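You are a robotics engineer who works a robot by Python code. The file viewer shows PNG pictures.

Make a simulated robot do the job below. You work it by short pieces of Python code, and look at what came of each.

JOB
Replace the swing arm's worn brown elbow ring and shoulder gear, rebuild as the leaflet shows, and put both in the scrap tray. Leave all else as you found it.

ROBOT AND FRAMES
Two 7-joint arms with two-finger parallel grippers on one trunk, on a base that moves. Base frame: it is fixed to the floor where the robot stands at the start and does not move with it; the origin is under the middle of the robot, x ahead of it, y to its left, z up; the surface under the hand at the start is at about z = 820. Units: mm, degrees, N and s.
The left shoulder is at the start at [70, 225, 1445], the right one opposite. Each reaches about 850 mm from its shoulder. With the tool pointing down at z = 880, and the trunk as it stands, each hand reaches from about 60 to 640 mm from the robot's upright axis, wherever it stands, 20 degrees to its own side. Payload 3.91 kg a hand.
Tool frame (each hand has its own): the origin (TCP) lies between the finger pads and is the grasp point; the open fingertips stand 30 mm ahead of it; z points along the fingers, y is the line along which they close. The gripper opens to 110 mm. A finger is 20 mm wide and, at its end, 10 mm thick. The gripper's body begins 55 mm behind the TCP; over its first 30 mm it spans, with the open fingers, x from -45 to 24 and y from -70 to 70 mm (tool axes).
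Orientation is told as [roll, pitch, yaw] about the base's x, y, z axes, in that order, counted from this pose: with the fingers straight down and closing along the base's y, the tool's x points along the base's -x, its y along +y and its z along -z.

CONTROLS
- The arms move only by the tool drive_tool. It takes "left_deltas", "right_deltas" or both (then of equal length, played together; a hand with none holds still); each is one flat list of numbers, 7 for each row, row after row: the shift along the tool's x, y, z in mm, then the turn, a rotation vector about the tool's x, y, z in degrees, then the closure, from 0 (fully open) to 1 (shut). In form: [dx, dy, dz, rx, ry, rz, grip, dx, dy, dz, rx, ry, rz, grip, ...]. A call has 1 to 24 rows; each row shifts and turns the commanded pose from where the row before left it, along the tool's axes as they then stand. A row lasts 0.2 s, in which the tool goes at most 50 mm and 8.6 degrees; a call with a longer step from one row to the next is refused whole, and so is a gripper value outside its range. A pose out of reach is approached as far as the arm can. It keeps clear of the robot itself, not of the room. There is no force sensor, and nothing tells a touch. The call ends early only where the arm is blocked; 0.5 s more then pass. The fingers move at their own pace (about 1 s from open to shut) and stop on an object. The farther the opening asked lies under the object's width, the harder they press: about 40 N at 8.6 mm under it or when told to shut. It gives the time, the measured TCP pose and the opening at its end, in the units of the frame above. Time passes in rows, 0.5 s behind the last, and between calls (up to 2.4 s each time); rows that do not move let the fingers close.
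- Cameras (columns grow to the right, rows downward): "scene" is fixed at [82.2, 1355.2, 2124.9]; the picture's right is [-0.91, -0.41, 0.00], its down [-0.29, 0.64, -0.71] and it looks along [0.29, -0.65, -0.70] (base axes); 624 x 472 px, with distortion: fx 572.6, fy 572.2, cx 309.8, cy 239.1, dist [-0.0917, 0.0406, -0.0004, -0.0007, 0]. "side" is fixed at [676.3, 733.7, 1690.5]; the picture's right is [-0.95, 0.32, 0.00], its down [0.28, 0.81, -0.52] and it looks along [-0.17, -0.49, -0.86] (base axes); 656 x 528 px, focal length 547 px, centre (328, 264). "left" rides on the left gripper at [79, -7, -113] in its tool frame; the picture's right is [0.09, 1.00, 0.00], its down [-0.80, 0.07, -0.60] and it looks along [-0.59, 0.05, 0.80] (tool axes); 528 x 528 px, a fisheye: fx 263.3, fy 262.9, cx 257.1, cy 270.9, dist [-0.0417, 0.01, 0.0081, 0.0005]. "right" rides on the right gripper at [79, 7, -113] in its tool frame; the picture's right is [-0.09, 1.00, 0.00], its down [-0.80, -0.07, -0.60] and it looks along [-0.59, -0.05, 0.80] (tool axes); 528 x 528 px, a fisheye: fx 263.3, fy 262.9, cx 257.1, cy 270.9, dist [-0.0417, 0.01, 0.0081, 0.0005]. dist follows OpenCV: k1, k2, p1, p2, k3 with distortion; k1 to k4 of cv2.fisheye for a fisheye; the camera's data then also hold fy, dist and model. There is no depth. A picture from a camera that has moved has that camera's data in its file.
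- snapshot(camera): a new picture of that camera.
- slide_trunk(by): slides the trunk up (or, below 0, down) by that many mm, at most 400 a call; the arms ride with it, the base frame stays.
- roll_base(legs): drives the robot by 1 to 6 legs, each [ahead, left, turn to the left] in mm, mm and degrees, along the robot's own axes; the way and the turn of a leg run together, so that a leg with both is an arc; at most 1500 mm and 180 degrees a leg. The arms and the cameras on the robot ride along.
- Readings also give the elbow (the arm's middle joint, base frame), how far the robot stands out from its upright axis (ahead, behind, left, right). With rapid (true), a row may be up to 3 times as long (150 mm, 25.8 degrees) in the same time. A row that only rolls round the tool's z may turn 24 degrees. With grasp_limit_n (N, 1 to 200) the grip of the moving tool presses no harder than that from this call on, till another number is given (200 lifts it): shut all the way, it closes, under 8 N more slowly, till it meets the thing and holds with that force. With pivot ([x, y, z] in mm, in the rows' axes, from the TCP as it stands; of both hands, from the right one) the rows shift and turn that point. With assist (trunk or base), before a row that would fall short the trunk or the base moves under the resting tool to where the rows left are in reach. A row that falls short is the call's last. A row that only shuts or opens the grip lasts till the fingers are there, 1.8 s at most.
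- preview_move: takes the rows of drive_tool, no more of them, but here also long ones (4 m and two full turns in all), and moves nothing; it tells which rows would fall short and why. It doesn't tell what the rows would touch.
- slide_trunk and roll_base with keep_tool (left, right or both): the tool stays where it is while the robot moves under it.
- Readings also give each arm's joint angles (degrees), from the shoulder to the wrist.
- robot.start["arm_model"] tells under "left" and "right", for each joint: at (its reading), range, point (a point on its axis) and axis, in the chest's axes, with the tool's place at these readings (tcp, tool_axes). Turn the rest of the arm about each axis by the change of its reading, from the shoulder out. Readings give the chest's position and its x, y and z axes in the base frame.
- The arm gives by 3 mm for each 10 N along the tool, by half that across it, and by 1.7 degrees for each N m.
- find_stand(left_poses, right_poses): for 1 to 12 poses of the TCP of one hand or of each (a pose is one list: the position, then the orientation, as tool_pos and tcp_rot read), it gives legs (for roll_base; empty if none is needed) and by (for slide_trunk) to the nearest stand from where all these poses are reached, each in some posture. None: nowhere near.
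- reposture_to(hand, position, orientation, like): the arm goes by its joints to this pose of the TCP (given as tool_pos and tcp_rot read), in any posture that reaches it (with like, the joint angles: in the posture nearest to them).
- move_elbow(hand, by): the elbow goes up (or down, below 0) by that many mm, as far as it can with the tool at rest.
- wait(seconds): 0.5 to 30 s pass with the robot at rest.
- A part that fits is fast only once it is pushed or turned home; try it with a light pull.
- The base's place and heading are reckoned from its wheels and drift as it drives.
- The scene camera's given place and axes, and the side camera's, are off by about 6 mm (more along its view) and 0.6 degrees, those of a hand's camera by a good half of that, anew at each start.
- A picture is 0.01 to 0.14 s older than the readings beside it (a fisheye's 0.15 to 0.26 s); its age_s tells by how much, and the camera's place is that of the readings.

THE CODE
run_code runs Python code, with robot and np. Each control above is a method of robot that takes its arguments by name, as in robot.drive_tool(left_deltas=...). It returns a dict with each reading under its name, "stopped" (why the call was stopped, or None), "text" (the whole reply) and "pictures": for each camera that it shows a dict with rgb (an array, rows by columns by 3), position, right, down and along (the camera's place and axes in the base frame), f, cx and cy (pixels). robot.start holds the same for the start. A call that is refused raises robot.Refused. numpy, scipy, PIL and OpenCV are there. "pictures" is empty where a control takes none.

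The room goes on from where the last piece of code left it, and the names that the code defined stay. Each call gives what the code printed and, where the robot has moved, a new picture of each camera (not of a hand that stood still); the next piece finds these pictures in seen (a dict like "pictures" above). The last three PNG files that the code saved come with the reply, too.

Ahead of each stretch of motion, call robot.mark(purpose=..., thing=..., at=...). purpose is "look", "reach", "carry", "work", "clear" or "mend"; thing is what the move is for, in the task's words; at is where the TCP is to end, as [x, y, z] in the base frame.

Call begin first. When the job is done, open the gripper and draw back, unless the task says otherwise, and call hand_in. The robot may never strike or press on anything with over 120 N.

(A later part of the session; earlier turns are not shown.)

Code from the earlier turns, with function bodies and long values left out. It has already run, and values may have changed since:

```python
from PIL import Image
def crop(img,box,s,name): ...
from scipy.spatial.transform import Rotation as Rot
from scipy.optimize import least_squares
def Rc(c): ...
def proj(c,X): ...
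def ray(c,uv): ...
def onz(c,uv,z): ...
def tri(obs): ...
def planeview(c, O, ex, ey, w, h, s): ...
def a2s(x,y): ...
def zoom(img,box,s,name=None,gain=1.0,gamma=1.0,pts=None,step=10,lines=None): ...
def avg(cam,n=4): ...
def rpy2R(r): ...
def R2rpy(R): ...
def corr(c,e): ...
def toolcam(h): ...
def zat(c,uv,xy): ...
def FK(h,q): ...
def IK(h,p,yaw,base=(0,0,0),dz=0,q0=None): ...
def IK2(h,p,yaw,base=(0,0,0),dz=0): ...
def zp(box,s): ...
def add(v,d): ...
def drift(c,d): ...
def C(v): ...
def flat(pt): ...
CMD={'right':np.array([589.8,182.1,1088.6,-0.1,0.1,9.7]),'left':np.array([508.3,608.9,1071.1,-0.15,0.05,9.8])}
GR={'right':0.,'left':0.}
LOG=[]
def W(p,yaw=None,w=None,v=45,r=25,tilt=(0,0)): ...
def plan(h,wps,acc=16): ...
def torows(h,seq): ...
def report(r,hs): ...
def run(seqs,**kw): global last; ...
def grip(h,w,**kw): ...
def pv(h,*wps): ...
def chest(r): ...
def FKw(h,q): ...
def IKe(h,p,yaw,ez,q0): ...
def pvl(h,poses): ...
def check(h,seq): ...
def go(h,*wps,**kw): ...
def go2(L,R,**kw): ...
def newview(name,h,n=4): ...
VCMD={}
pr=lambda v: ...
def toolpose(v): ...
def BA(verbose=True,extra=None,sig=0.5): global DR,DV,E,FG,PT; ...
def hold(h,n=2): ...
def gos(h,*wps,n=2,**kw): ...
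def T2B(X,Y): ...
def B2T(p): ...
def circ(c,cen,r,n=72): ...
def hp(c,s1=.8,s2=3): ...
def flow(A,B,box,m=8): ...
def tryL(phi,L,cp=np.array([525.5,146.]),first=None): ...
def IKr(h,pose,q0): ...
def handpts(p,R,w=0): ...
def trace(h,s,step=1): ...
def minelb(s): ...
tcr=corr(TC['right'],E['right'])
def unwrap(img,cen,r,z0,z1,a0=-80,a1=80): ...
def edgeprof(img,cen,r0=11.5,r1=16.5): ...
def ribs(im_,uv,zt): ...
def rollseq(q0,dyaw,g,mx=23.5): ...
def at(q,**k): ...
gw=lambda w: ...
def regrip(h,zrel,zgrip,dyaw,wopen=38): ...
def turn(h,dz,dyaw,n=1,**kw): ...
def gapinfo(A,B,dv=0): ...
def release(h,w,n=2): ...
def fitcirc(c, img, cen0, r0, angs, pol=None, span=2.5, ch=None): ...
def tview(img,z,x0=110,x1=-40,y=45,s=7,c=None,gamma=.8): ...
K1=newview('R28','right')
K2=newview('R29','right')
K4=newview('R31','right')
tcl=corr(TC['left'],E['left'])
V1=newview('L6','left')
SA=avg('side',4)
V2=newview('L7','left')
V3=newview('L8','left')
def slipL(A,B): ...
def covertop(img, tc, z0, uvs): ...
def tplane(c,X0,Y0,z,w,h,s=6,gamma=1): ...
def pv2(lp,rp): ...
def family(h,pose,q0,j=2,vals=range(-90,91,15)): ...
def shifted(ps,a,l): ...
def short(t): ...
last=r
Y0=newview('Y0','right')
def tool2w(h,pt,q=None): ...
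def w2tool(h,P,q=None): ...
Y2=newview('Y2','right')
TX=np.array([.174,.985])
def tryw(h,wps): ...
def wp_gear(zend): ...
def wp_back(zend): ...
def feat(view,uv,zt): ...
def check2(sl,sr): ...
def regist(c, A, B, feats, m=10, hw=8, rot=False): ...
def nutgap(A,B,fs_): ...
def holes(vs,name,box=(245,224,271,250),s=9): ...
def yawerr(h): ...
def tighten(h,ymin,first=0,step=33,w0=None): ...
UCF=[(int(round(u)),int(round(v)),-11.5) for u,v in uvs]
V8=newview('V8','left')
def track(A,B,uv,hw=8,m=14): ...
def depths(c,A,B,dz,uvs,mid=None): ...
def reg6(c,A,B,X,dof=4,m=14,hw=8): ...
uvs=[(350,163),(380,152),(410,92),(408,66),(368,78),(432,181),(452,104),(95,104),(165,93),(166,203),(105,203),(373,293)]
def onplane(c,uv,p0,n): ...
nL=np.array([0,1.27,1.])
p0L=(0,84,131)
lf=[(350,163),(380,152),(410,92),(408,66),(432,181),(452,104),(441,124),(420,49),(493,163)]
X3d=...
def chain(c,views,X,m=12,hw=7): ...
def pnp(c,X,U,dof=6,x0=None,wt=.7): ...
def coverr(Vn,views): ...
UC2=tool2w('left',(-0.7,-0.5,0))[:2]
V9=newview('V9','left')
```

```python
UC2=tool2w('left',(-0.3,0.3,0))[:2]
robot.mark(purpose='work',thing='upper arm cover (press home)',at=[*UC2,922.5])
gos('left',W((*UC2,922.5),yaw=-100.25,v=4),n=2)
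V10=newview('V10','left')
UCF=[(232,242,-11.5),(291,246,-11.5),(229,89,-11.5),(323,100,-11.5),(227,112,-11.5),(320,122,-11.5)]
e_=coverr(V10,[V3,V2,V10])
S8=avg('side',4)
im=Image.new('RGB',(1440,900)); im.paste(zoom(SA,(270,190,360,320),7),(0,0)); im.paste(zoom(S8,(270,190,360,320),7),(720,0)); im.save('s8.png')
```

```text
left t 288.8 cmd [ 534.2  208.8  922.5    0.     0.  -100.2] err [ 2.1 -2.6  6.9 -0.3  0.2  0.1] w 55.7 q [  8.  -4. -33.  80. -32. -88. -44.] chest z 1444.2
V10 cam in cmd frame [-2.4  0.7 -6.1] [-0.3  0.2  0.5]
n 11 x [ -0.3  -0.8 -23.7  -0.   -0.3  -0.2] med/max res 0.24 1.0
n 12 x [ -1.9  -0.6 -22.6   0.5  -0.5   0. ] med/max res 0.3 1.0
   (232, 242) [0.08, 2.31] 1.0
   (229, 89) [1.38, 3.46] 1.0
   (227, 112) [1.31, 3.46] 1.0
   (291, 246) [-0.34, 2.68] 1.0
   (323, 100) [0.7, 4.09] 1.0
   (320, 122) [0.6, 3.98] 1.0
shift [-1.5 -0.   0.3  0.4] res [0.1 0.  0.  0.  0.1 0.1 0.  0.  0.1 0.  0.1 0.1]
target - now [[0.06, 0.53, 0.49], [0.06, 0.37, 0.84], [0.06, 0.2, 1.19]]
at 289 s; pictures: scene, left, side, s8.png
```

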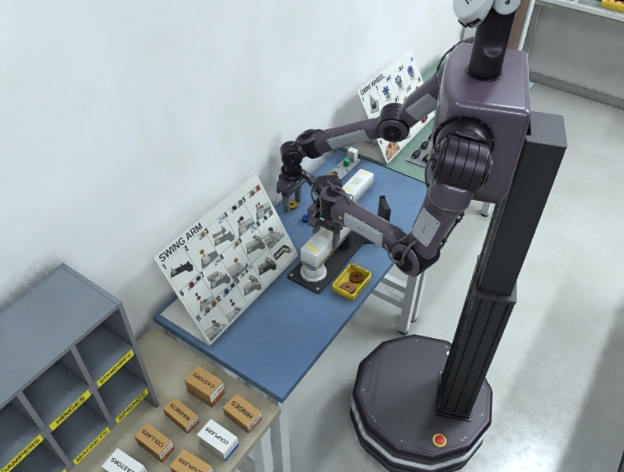

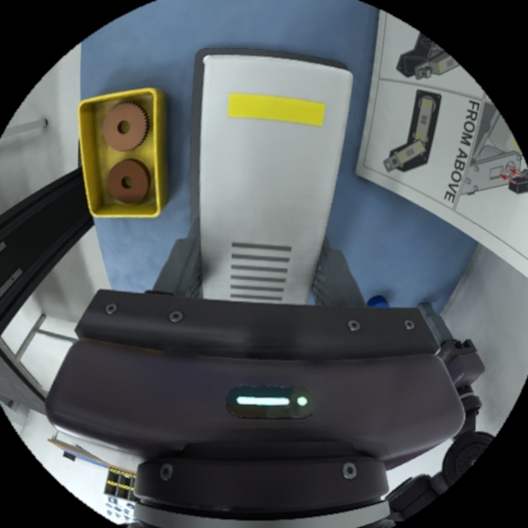

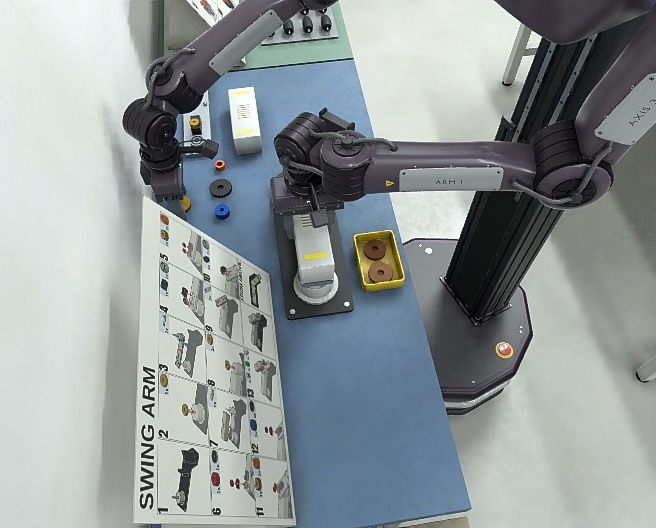

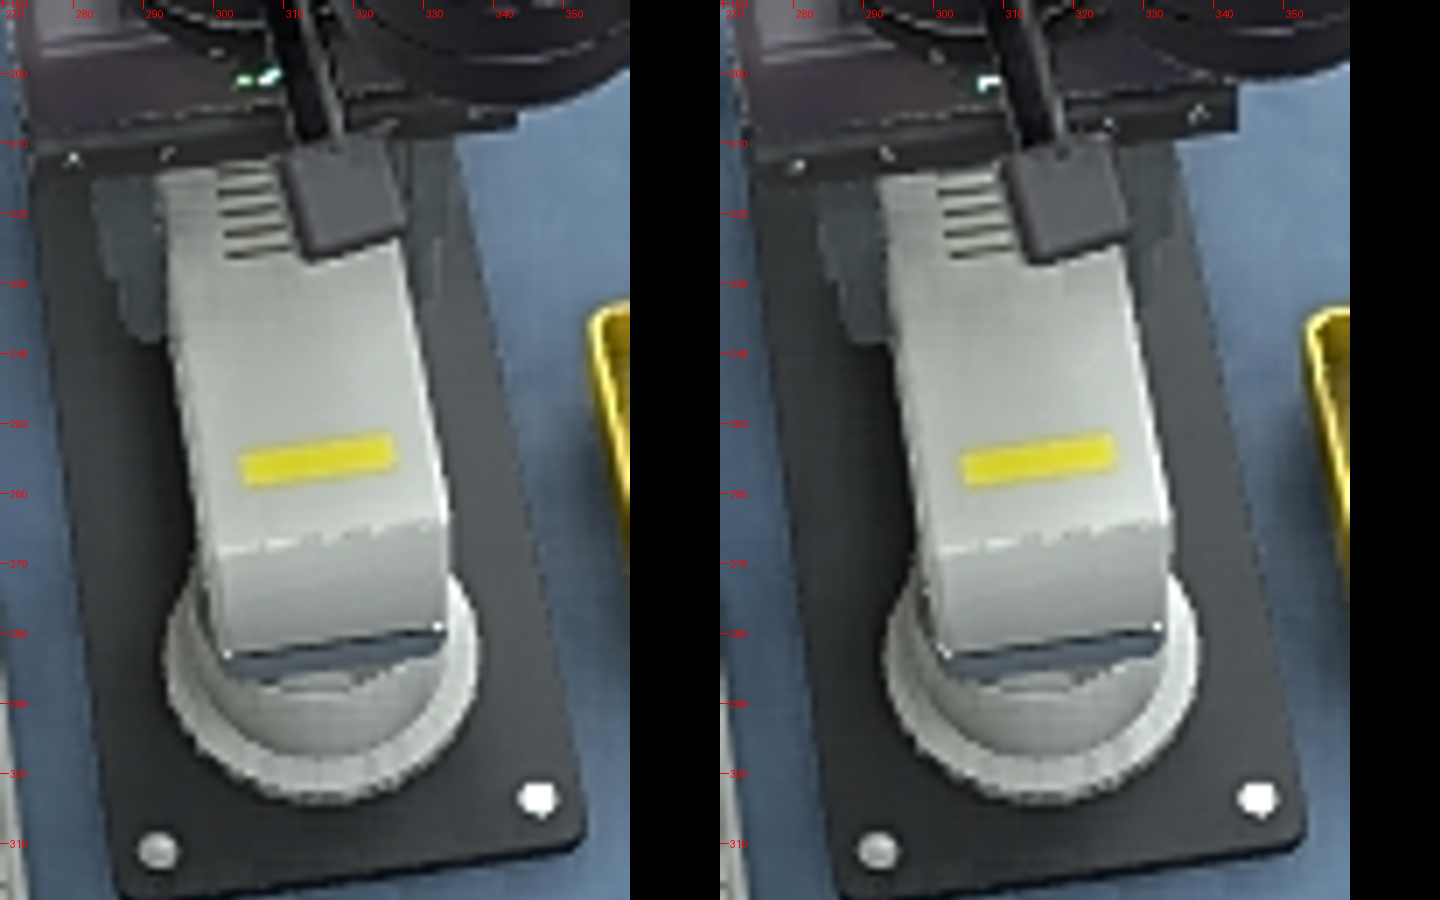

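```python
print('side stripe',flow(SA,S8,(300,248,330,262),m=3),'vents',flow(SA,S8,(298,214,309,229),m=1),'screw',flow(SA,S8,(338,296,354,312),m=3))
robot.mark(purpose='work',thing='upper arm cover (light pull to check)',at=[*UC2,932])
gos('left',W((*UC2,932.2),v=5),n=2)
V11=newview('V11','left',n=6)
e_=coverr(V11,[V3,V2,V11])
S9=avg('side',4); print('side stripe',flow(S8,S9,(300,248,330,262),m=3),'screw',flow(S8,S9,(338,296,354,312),m=3))
```

```text
side stripe ([0.04, -0.0], 1.0) vents ([0.02, 0.2], 0.94) screw ([-0.03, -0.03], 1.0)
left t 289.7 cmd [ 534.2  208.8  932.2    0.     0.  -100.2] err [ 1.9 -2.8 -2.5 -0.2  0.4  0.2] w 55.7 q [  7.  -3. -34.  81. -32. -88. -44.] chest z 1445.6
V11 cam in cmd frame [-3.   0.9  2.4] [-0.4 -0.   0.5]
n 11 x [ -0.3  -0.8 -23.7  -0.   -0.3  -0.2] med/max res 0.24 1.0
n 12 x [ -1.7  -0.6 -22.6   0.5  -0.5  -0.1] med/max res 0.3 1.1
   (232, 242) [0.08, 2.31] 1.0
   (229, 89) [1.42, 3.44] 1.0
   (227, 112) [1.38, 3.45] 1.0
   (291, 246) [-0.32, 2.66] 0.99
   (323, 100) [0.73, 4.1] 1.0
   (320, 122) [0.58, 3.95] 1.0
shift [-1.4 -0.   0.3  0.4] res [0.1 0.  0.  0.  0.1 0.1 0.  0.  0.1 0.  0.  0.1]
target - now [[0.12, 0.5, 0.71], [0.12, 0.35, 0.83], [0.12, 0.2, 0.94]]
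side stripe ([-0.01, -0.27], 1.0) screw ([-0.01, -0.03], 1.0)
at 290 s; pictures: scene, side
```

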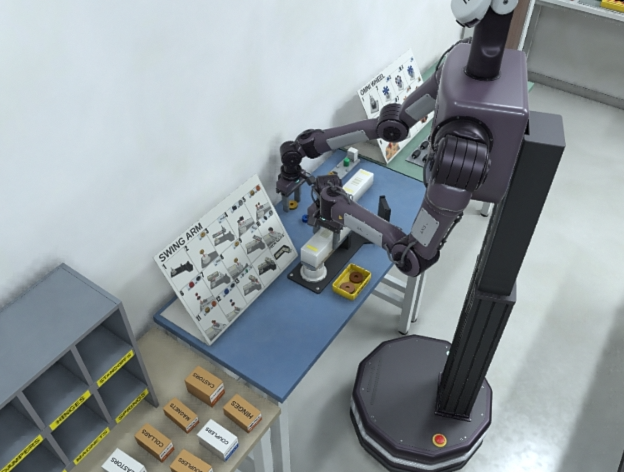

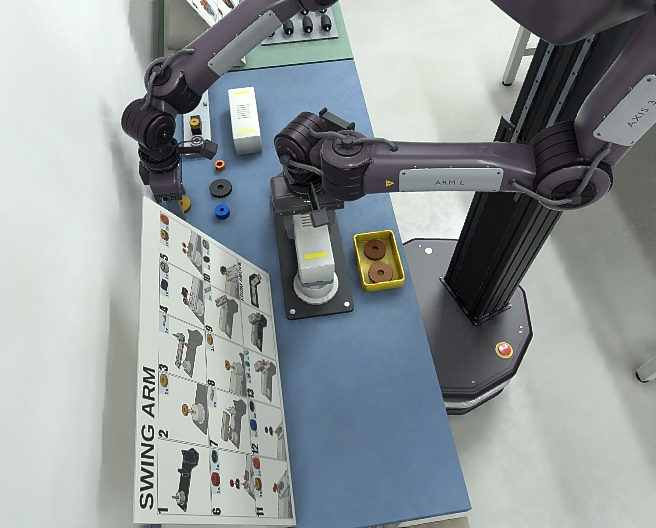

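```python
robot.mark(purpose='clear',thing='upper arm cover (right hand grips the new ring)',at=[490,500,1010])
qR=CMD['right'].copy(); qR[:3]=tool2w('right',(-0.5,0.9,0))
qL=at(CMD['left'],z=929.7)
run({'left':[(qL,1.),(qL,gw(76))],'right':[(qR,GR['right']),(qR,1.)]})
Z7=newview('Z7','right'); print(fitcirc(tcr,Z7,(0,0,23),6.3,list(range(0,360,10)),span=2))
assert 39<last['right_grip_width']<42.5
NRc=CMD['right'][:2].copy(); EP3=np.array([512.6,79.3])
sl=plan('left',[W((*UC2,990),v=35,r=18),W((490,500,1010),v=45)])
sr=plan('right',[W((*NRc,890),v=22,r=12),W((690,25,965),yaw=-15,v=38,r=35),W((595,62,1046),yaw=-75,v=40,r=30),W((*EP3,1052),yaw=-100,v=36,r=9),W((*EP3,1038),v=12)])
print(len(sl),len(sr)); check2(sl,sr)
robot.mark(purpose='carry',thing='new yellow ring to the elbow post',at=[*EP3,971])
run({'left':sl,'right':sr+[sr[-1]]*2})
Z8=newview('Z8','right'); print(fitcirc(tcr,Z8,(0,0,23),6.3,list(range(0,360,10)),span=2))
im=Image.new('RGB',(1500,900)); 
im.paste(tview(Z8,23,x0=50,x1=-50,y=45,s=7),(0,0)); im.paste(zoom(Z8,(195,140,320,268),7,gamma=.7),(630,0)); im.save('z8.png')
```

```text
left t 290.8 cmd [ 534.2  208.8  929.7    0.     0.  -100.2] err [ 1.8 -2.8 -0.7 -0.1  0.2  0.1] w 75.5 q [  7.  -3. -34.  81. -32. -88. -44.] chest z 1445.5
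right t 290.8 cmd [745.2  15.3 852.5   0.    0.  -10.2] err [ 0.4 -2.3 -1.5 -0.1  0.  -0.2] w 40.4 q [ 33.   8.  -7.  33. -24. -64.  43.] chest z 1445.5
Z7 cam in cmd frame [-1.4 -1.3  2. ] [ 0.   0.2 -0.1]
(array([ 0.3, -0.1, 23. ]), np.float64(6.16), 0.11)
12 20
left t 296.0 cmd [ 490.   500.  1010.     0.     0.  -100.2] err [ 0.3 -1.9 -0.3 -0.1  0.3  0.2] w 75.5 q [  -5.  -10.   20.  109.  -36. -104.  -95.] chest z 1445.6
right t 296.0 cmd [ 512.6   79.3 1038.     0.     0.  -100. ] err [ 0.6 -0.8 -0.9  0.  -0.1  0. ] w 40.4 q [ -16.    1.  -11.  121.   -8. -106.  128.] chest z 1445.6
Z8 cam in cmd frame [-1.2  1.9  1.6] [ 0.1 -0.   0.2]
(array([ 0.3, -0.1, 23. ]), np.float64(6.14), 0.1)
at 296 s; pictures: scene, right, left, side, z8.png
```

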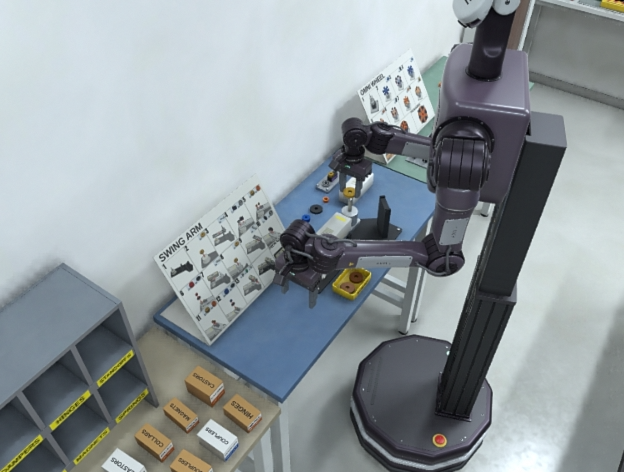

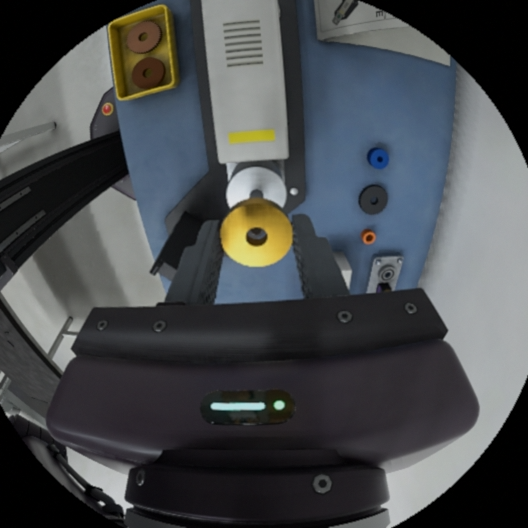

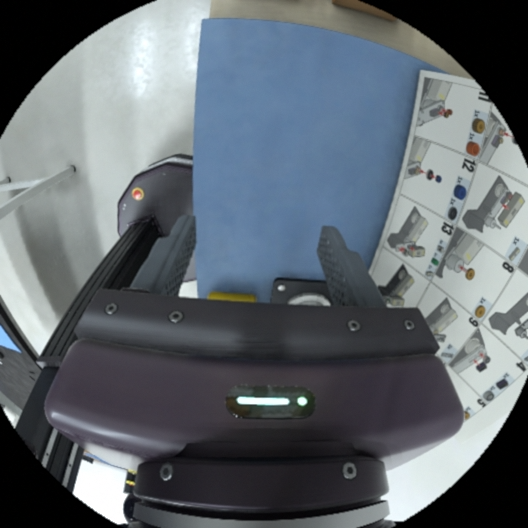

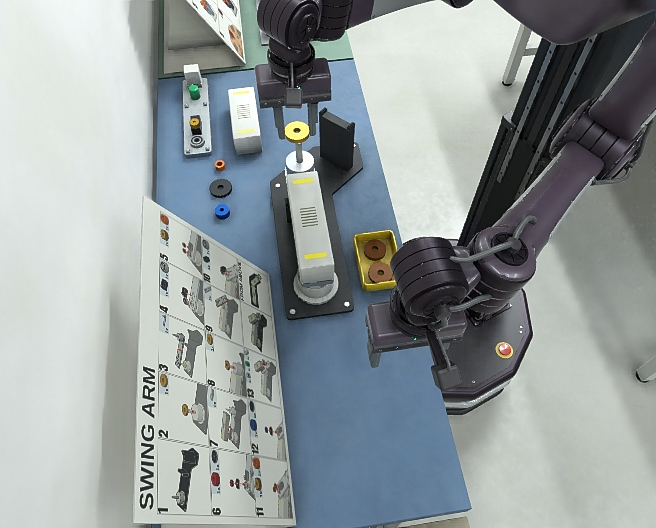

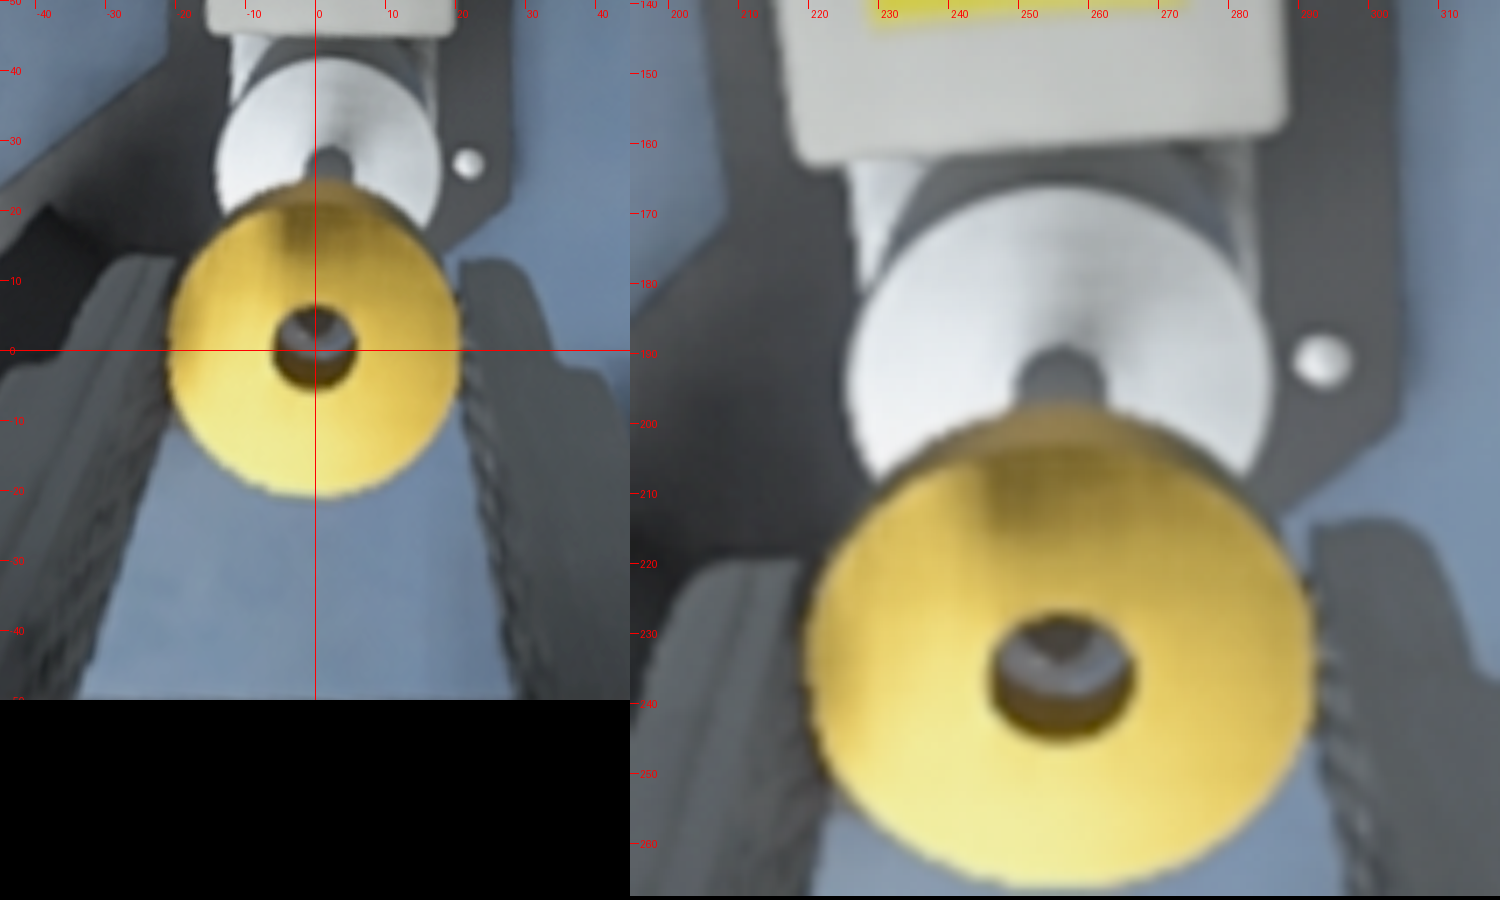

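```python
for z_ in (99,100.5,102): print(fitcirc(tcr,Z8,(-1,0,z_),25,list(range(-110,111,5)),span=3))
print(onz(tcr,(255.7,228.3),37))
print(fitcirc(tcr,Y0,(1,-1,104.5),25,list(range(-110,111,5)),span=2))
```

```text
(array([-2.1, -0.4, 99. ]), np.float64(25.15), 0.16)
(array([ -2.7,  -0.5, 100.5]), np.float64(25.45), 0.15)
(array([ -3.2,  -0.5, 102. ]), np.float64(25.59), 0.11)
[-1.6 -0.5 37. ]
(array([  1.9,  -1.2, 104.5]), np.float64(25.49), 0.23)
at 296 s; pictures: none, as the robot has not moved
```

```python
EP3=tool2w('right',(-2.1,-0.4,0))[:2]; print(EP3)
gos('right',W((*EP3,1034),v=5,r=.5),W((*EP3,1014),v=7,r=1),W((EP3[0]+.3,EP3[1],978),v=12,r=1),W((EP3[0]+.3,EP3[1],967.5),v=5),n=2)
Z9=newview('Z9','right')
print(fitcirc(tcr,Z9,(0,0,23),21,list(range(115,161,4))+list(range(200,246,4)),span=2),fitcirc(tcr,Z9,(0,0,31),25,list(range(-50,51,4)),span=2))
im=Image.new('RGB',(1500,900)); 
im.paste(zoom(Y2,(195,160,320,310),6,gamma=.7),(0,0)); im.paste(zoom(Z9,(195,160,320,310),6,gamma=.7),(750,0)); im.save('z9.png')
```

```text
[511.8  77.3]
right t 298.5 cmd [ 512.1   77.3  967.5    0.     0.  -100. ] err [ 0.5 -1.  -2.6  0.  -0.1  0. ] w 40.4 q [-18.   4. -12. 112.  -7. -94. 128.] chest z 1445.6
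Z9 cam in cmd frame [-2.2  0.1  1.1] [0.1 0.1 0.1]
(array([ 1.8,  0.1, 23. ]), np.float64(22.26), 0.17) (array([ 1.3, -0.2, 31. ]), np.float64(24.68), 0.09)
at 299 s; pictures: scene, right, side, z9.png
```

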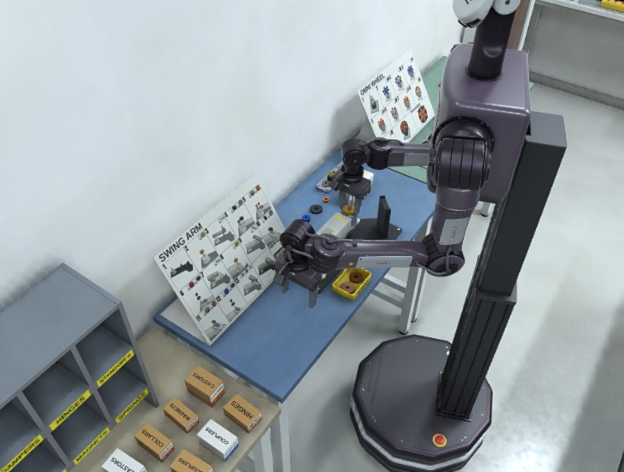

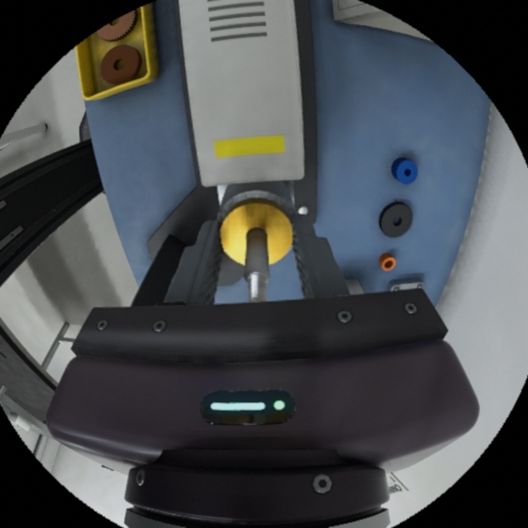

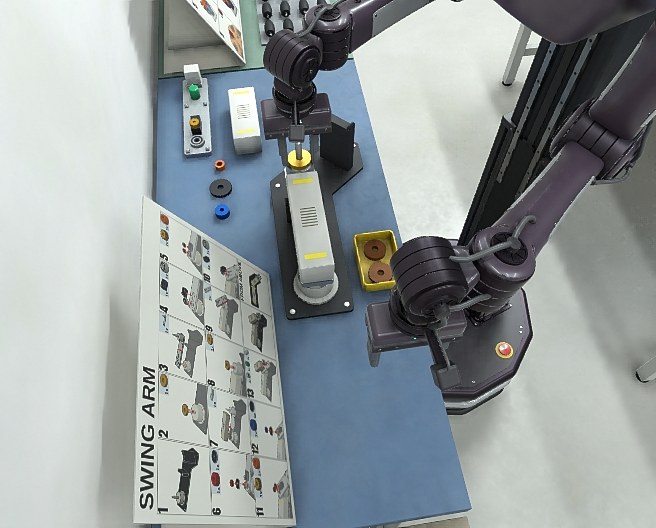

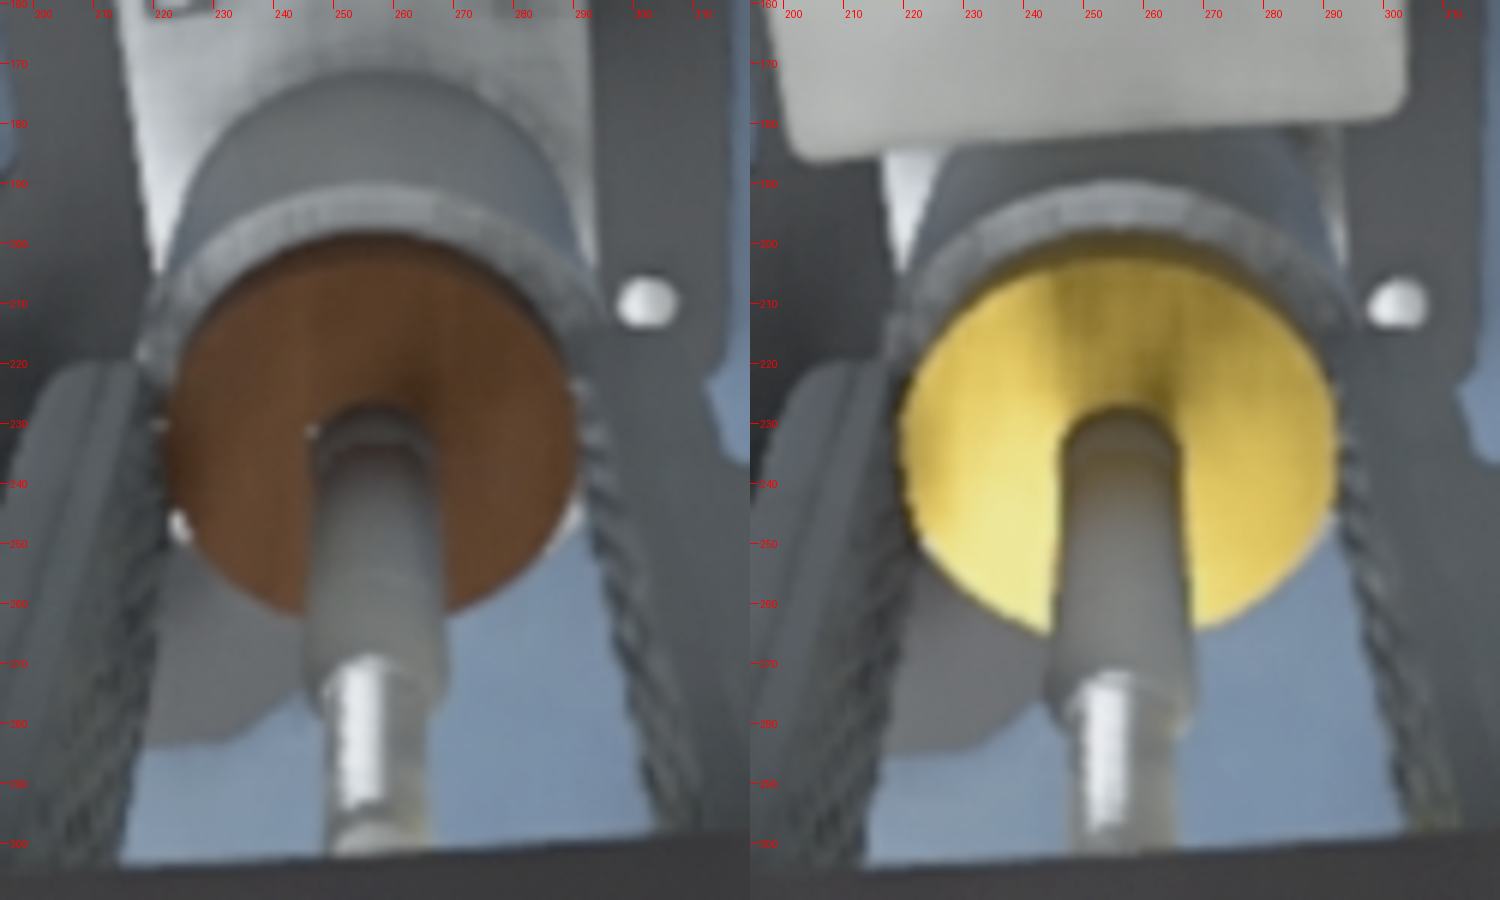

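```python
EP3=CMD['right'][:2].copy()
robot.mark(purpose='work',thing='new elbow ring (press home)',at=[*EP3,965])
q=at(CMD['right'],z=965); q2=at(q,z=967.5)
run({'right':[(q,1.),(q,1.)]})
Z10=newview('Z10','right'); print(flow(Z9,Z10,(236,184,278,196),m=4),flow(Z9,Z10,(244,262,270,290),m=4),flow(Z9,Z10,(292,200,312,220),m=4))
run({'right':[(q2,1.),(q2,gw(58))]})
LK=np.array([664,-205.8])+np.array([-0.8,2.0])-17*TX
robot.mark(purpose='reach',thing='forearm link',at=[*LK,853])
P1_=EP3-45*TX
gos('right',W((*EP3,980),v=20,r=6),W((*P1_,1000),w=76,v=40,r=25),W((LK[0]-8,LK[1]+20,965),v=46,r=40),W((*LK,895),v=35),n=1)
K5=newview('K5','right')
tview(K5,894-829.5,x0=130,x1=-70,y=45,s=5).save('k5.png'); print({k:VCMD.get(k) for k in ('K0','K1','K2','K3','K4')})
Image.fromarray(np.hstack([K1['rgb'],K2['rgb']])).resize((1584,792),Image.BICUBIC).save('k1.png')
```

```text
right t 299.0 cmd [ 512.1   77.3  965.     0.     0.  -100. ] err [ 0.5 -1.  -0.1  0.1 -0.1  0. ] w 40.4 q [-18.   3. -12. 112.  -7. -94. 128.] chest z 1445.1
Z10 cam in cmd frame [-2.3  0.  -1.4] [0.1 0.1 0.1]
([-0.06, 0.01], 1.0) ([0.02, -0.01], 1.0) ([-0.02, 0.04], 1.0)
right t 299.9 cmd [ 512.1   77.3  967.5    0.     0.  -100. ] err [-0.  -0.9 -2.8  0.  -0.2  0. ] w 58.1 q [-18.   3. -12. 112.  -6. -94. 128.] chest z 1445.3
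right t 303.8 cmd [ 660.2 -220.5  895.     0.     0.  -100. ] err [ 0.6 -2.1 -1.  -0.1 -0.1  0. ] w 75.7 q [ 12.  10.  33.  66. -14. -81.  89.] chest z 1446.2
K5 cam in cmd frame [-1.8  2.   1.6] [0.1 0.1 0.2]
{'K0': None, 'K1': None, 'K2': None, 'K3': None, 'K4': None}
at 304 s; pictures: scene, right, side, k5.png, k1.png
```

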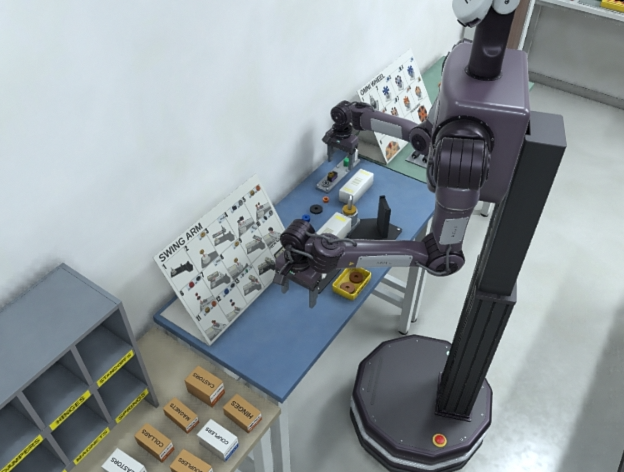

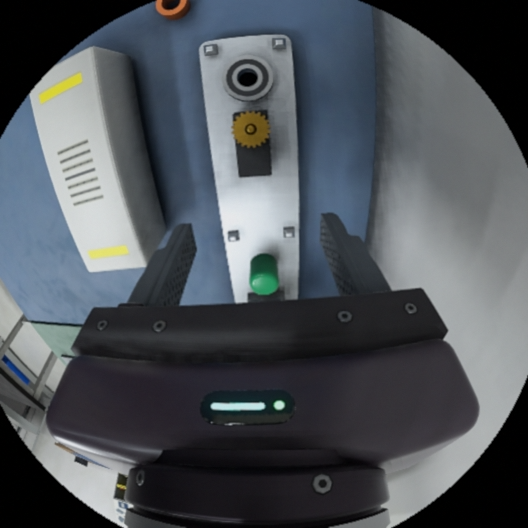

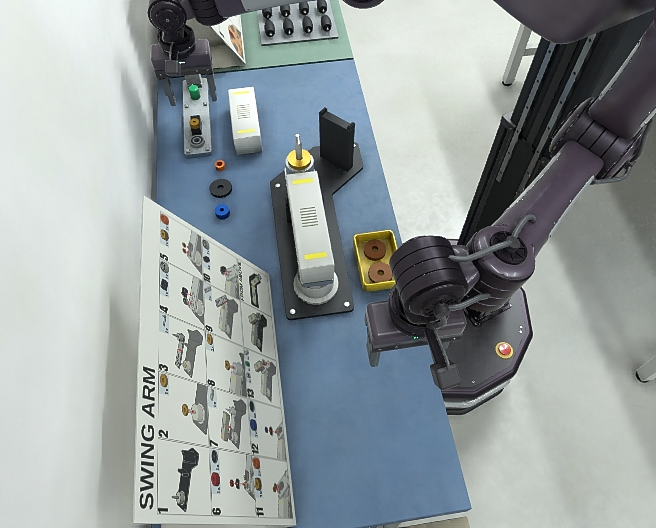

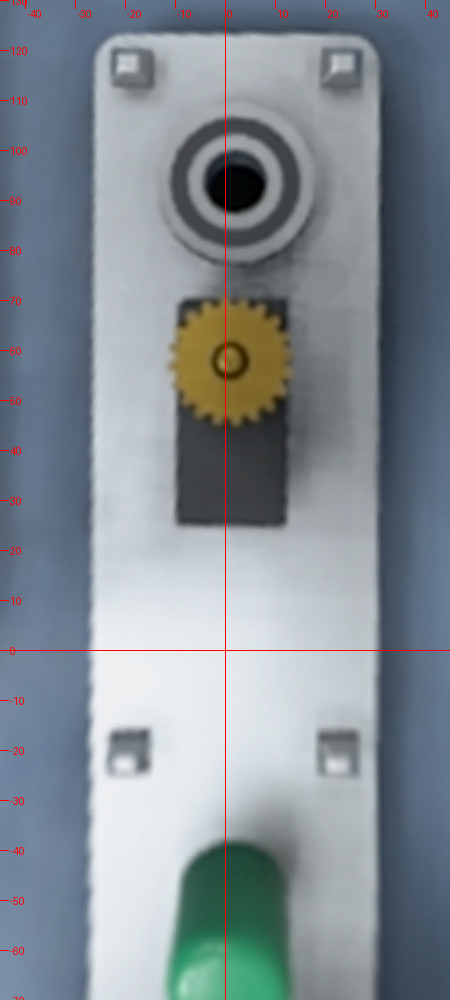

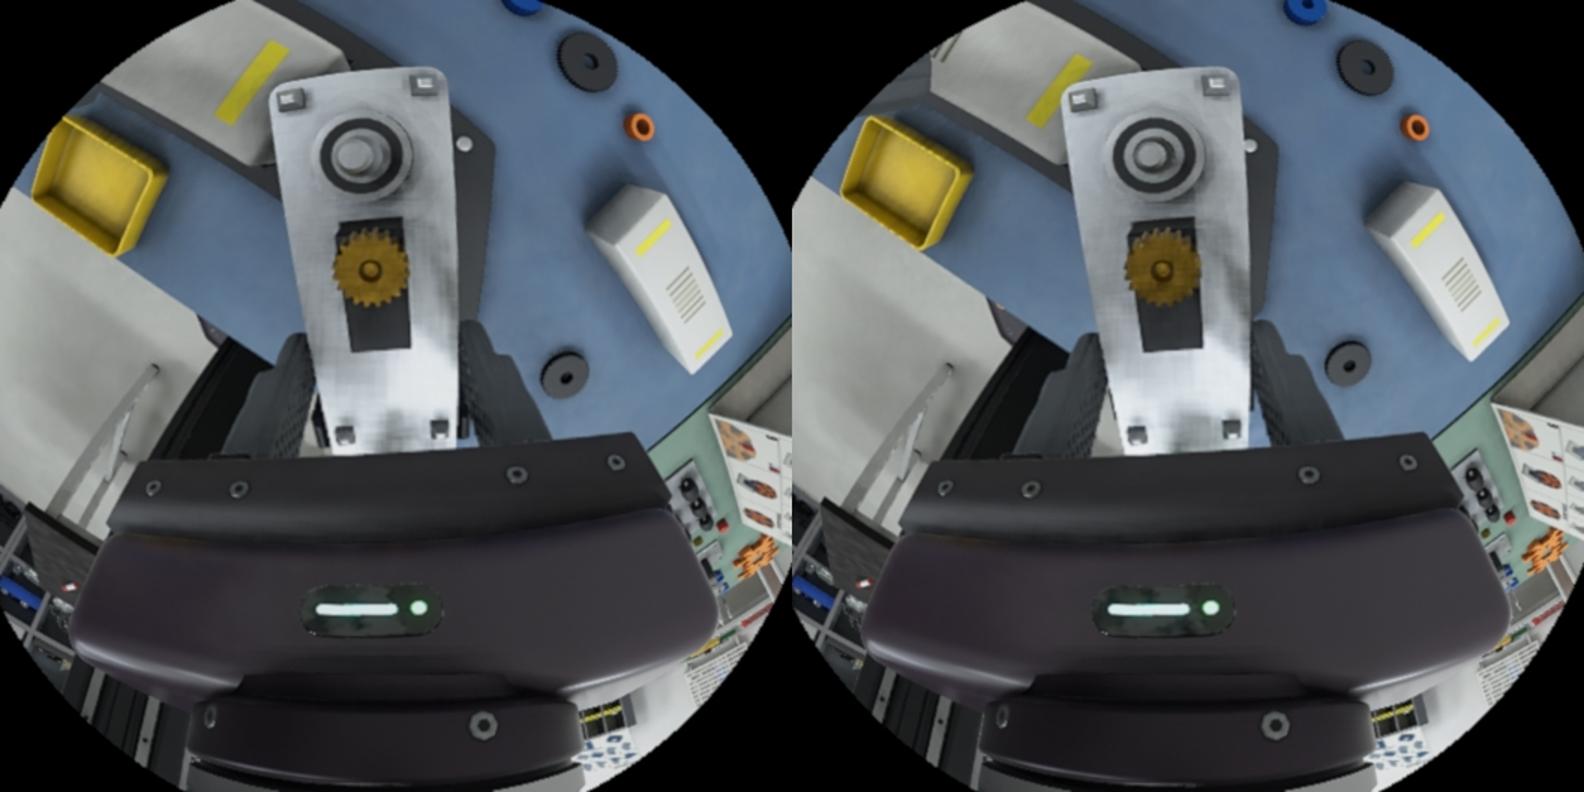

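```python
im=Image.new('RGB',(1350,1000))
im.paste(tview(K1,22,x0=130,x1=-70,y=45,s=5),(0,0)); im.paste(tview(K5,60.5,x0=130,x1=-70,y=45,s=5),(450,0)); im.paste(tview(K4,30,x0=130,x1=-70,y=45,s=5),(900,0)); im.save('k5.png')
for L_ in LOG:
    if L_[1]=='right' and 118<L_[0]<135: print(L_[0],L_[1],L_[2].round(1),L_[3].round(1),L_[4])
```

```text
120.5 right [ 450.9   34.2 1000.     0.     0.  -146.2] [ 0.  -0.1 -2.3  0.   0.   0.2] 75.4
121.5 right [ 451.7   33.   977.8    0.     0.  -145.7] [-1.5  0.7 -2.3  0.  -0.1  0. ] 75.4
122.7 right [ 451.7   33.   977.8    0.     0.  -145.7] [-0.9 -1.3 -1.3  0.  -0.2  0. ] 55.8
124.0 right [ 451.7   33.  1000.     0.     0.  -145.7] [-0.2 -1.3 -1.6  0.   0.   0.1] 55.8
128.9 right [ 664.  -205.8  852.3    0.     0.  -100. ] [ 0.8 -0.5  5.7 -0.1 -0.2 -0.1] 55.8
130.6 right [ 664.  -205.8  858.5    0.     0.  -100. ] [ 1.4  1.8 -1.9 -0.2 -0.1 -0.1] 75.5
at 304 s; pictures: k5.png
```

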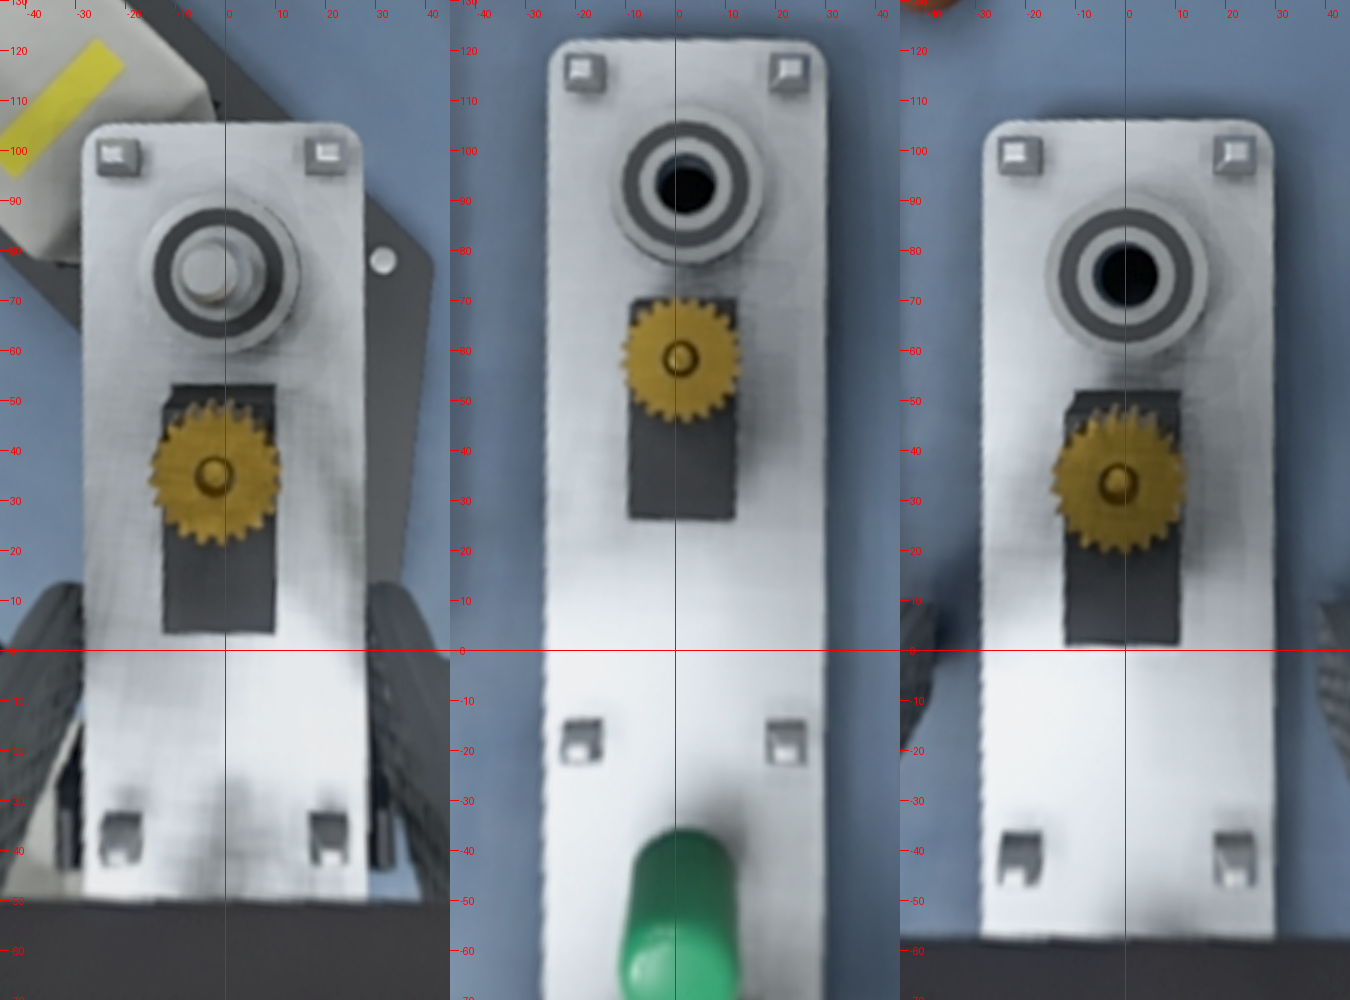

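```python
LK=tool2w('right',(0.5,1.8,0))[:2]
gos('right',W((*LK,853.7),yaw=-100.2,w=72,v=22),n=0)
grip('right',0)
K6=newview('K6','right')
tview(K6,21.3,x0=130,x1=-70,y=45,s=5).save('k6.png')
hd=np.radians(34.3); LKT=EP3-92*np.array([np.cos(hd),np.sin(hd)]); print(LKT)
def wp_link(zend): return [W((*LK,890),v=20,r=12),W((LK[0]-20,LK[1]+15,975),yaw=-105,v=32,r=40),W((520,-60,1046),yaw=-135,v=32,r=35),W((*LKT,1050),yaw=-145.7,v=28,r=8),W((*LKT,zend),v=10)]
print(tryw('right',wp_link(976)))
s=plan('right',wp_link(1040))
for q,g in s: print(q.round(), tool2w('right',(92,0,31),q).round(), tool2w('right',(122,0,31),q).round(), tool2w('right',(-100,0,31),q).round())
```

```text
right t 304.9 cmd [ 662.1 -220.4  853.7    0.     0.  -100.2] err [-0.4 -2.3 -2.9 -0.1 -0.2 -0.1] w 71.8 q [ 14.  12.  30.  55. -11. -73.  88.] chest z 1446.2
right t 306.3 cmd [ 662.1 -220.4  853.7    0.     0.  -100.2] err [-0.1 -2.1 -2.4 -0.2 -0.2 -0.1] w 55.7 q [ 14.  12.  30.  55. -11. -73.  88.] chest z 1446.2
K6 cam in cmd frame [-3.8  1.5  2.4] [0.2 0.2 0.2]
[436.1  25.5]
ok 25
[ 662. -220.  865.    0.    0. -100.] [ 678. -130.  834.] [ 684. -100.  834.] [ 644. -319.  834.]
[ 662. -220.  883.    0.    0. -100.] [ 678. -130.  852.] [ 684. -100.  852.] [ 644. -319.  852.]
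[ 660. -219.  898.    0.    0. -101.] [ 677. -129.  867.] [683. -99. 867.] [ 642. -317.  867.]
[ 656. -216.  917.    0.    0. -102.] [ 674. -126.  886.] [681. -96. 886.] [ 635. -314.  886.]
[ 648. -210.  946.    0.    0. -103.] [ 670. -120.  915.] [677. -91. 915.] [ 625. -307.  915.]
[ 636. -197.  972.    0.    0. -107.] [ 662. -109.  941.] [671. -80. 941.] [ 608. -293.  941.]
[ 618. -177.  989.    0.    0. -111.] [651. -91. 958.] [662. -63. 958.] [ 583. -271.  958.]
[ 599. -154. 1000.    0.    0. -116.] [639. -71. 969.] [652. -44. 969.] [ 556. -245.  969.]
[ 580. -132. 1011.    0.    0. -120.] [626. -52. 980.] [642. -26. 980.] [ 530. -218.  980.]
[ 561. -109. 1022.    0.    0. -125.] [614. -33. 991.] [631.  -9. 991.] [ 504. -191.  991.]
[ 542.  -86. 1033.    0.    0. -130.] [ 601.  -15. 1002.] [ 620.    8. 1002.] [ 478. -163. 1002.]
[ 522.  -63. 1042.    0.    0. -134.] [ 586.    3. 1011.] [ 607.   25. 1011.] [ 453. -135. 1011.]
[ 503.  -43. 1046.    0.    0. -137.] [ 571.   20. 1015.] [ 593.   40. 1015.] [ 430. -111. 1015.]
[ 484.  -23. 1048.    0.    0. -140.] [ 554.   36. 1017.] [ 577.   56. 1017.] [ 408.  -88. 1017.]
[ 465.   -4. 1049.    0.    0. -142.] [ 537.   53. 1018.] [ 561.   71. 1018.] [ 386.  -65. 1018.]
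[ 447.   15. 1049.    0.    0. -144.] [ 521.   68. 1018.] [ 546.   86. 1018.] [ 365.  -44. 1018.]
[ 438.   24. 1048.    0.    0. -146.] [ 513.   76. 1017.] [ 538.   93. 1017.] [ 355.  -33. 1017.]
[ 436.   25. 1040.    0.    0. -146.] [ 512.   77. 1009.] [ 537.   94. 1009.] [ 354.  -31. 1009.]
at 306 s; pictures: scene, right, side, k6.png
```

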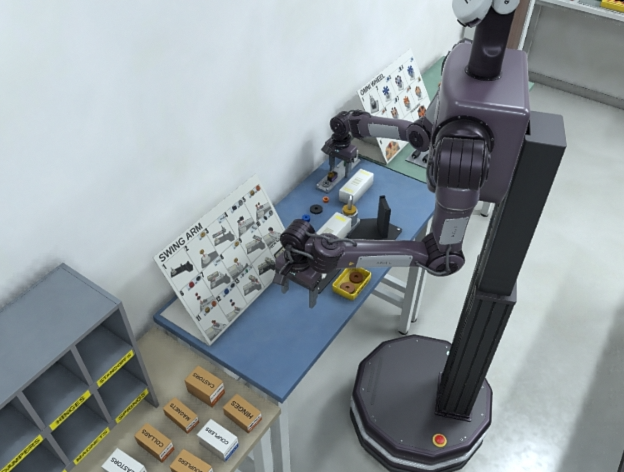

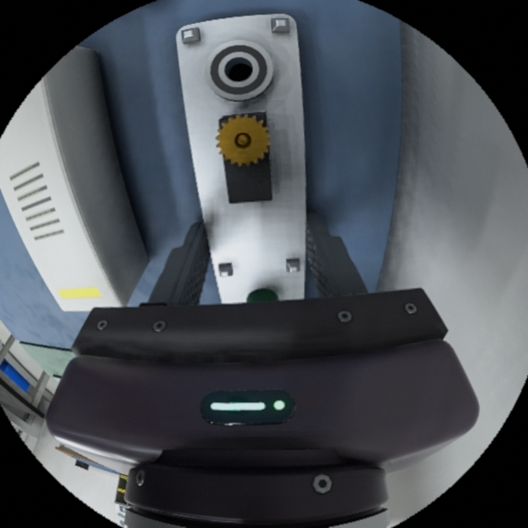

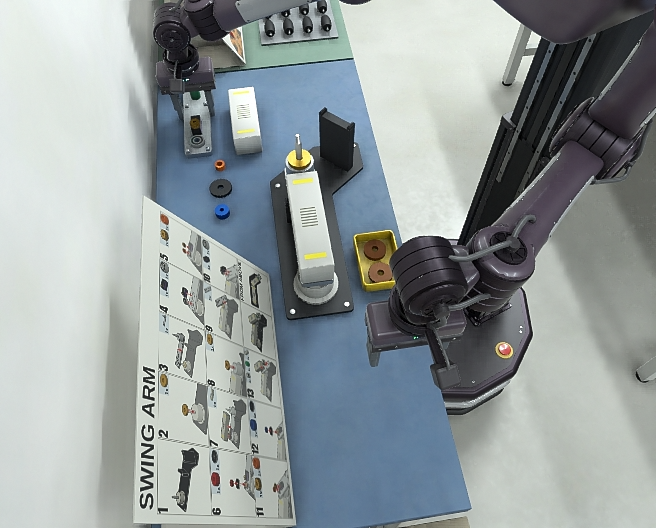

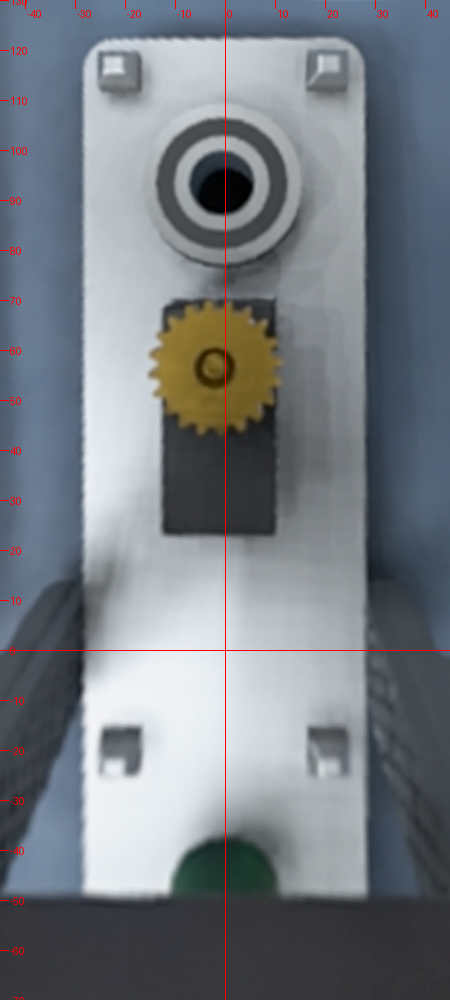

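```python
robot.mark(purpose='carry',thing='forearm link onto the elbow post',at=[*LKT,976])
gos('right',*wp_link(1041),n=2)
K7=newview('K7','right')
def pts_on(c,P_): return [(int(round(u)),int(round(v)),p[2]) for (u,v),p in zip(proj(c,P_),P_)]
LKF=pts_on(tcr,np.array([(116,-21,18),(116,20.5,18),(-20,-21,18),(-20,20.5,18),(80,0,12),(104,0,12),(61,-1,-10),(32,-10,2),(32,9,2)]))
def regp(c,A,B,feats,m=8,hw=7):
    X=np.array([onz(c,(u,v),z_) for u,v,z_ in feats]); U=[];ok=[]
    for u,v,z_ in feats:
        p,s_=track(A,B,(u,v),m=m,hw=hw); U.append(p); ok.append(s_>.7)
    ok=np.array(ok); return pnp(c,X[ok],np.array(U)[ok],wt=.02)
Rk,tk=regp(tcr,K6,K7,LKF); print('hole bottom',Rk.apply([92.2,-.3,31])+tk)
im=Image.new('RGB',(1500,1000)); im.paste(tview(K7,21.3,x0=130,x1=-70,y=45,s=5),(0,0)); im.paste(zoom(K7,(200,35,280,115),12,gamma=.6),(460,0)); im.save('k7.png')
```

```text
right t 311.1 cmd [ 436.1   25.5 1041.     0.     0.  -145.7] err [ 0.9 -0.3  0.3  0.2 -0.4  0.1] w 55.4 q [ -35.    7.   -9.  136.    2. -100.  165.] chest z 1445.2
K7 cam in cmd frame [ 0.2  1.1 -0.6] [ 0.4 -0.1 -0.1]
n 9 x [ 0.1  0.  -0.1 -0.  -0.1 -0.1] med/max res 0.05 0.3
hole bottom [92.2 -0.3 31. ]
at 311 s; pictures: scene, right, side, k7.png
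```

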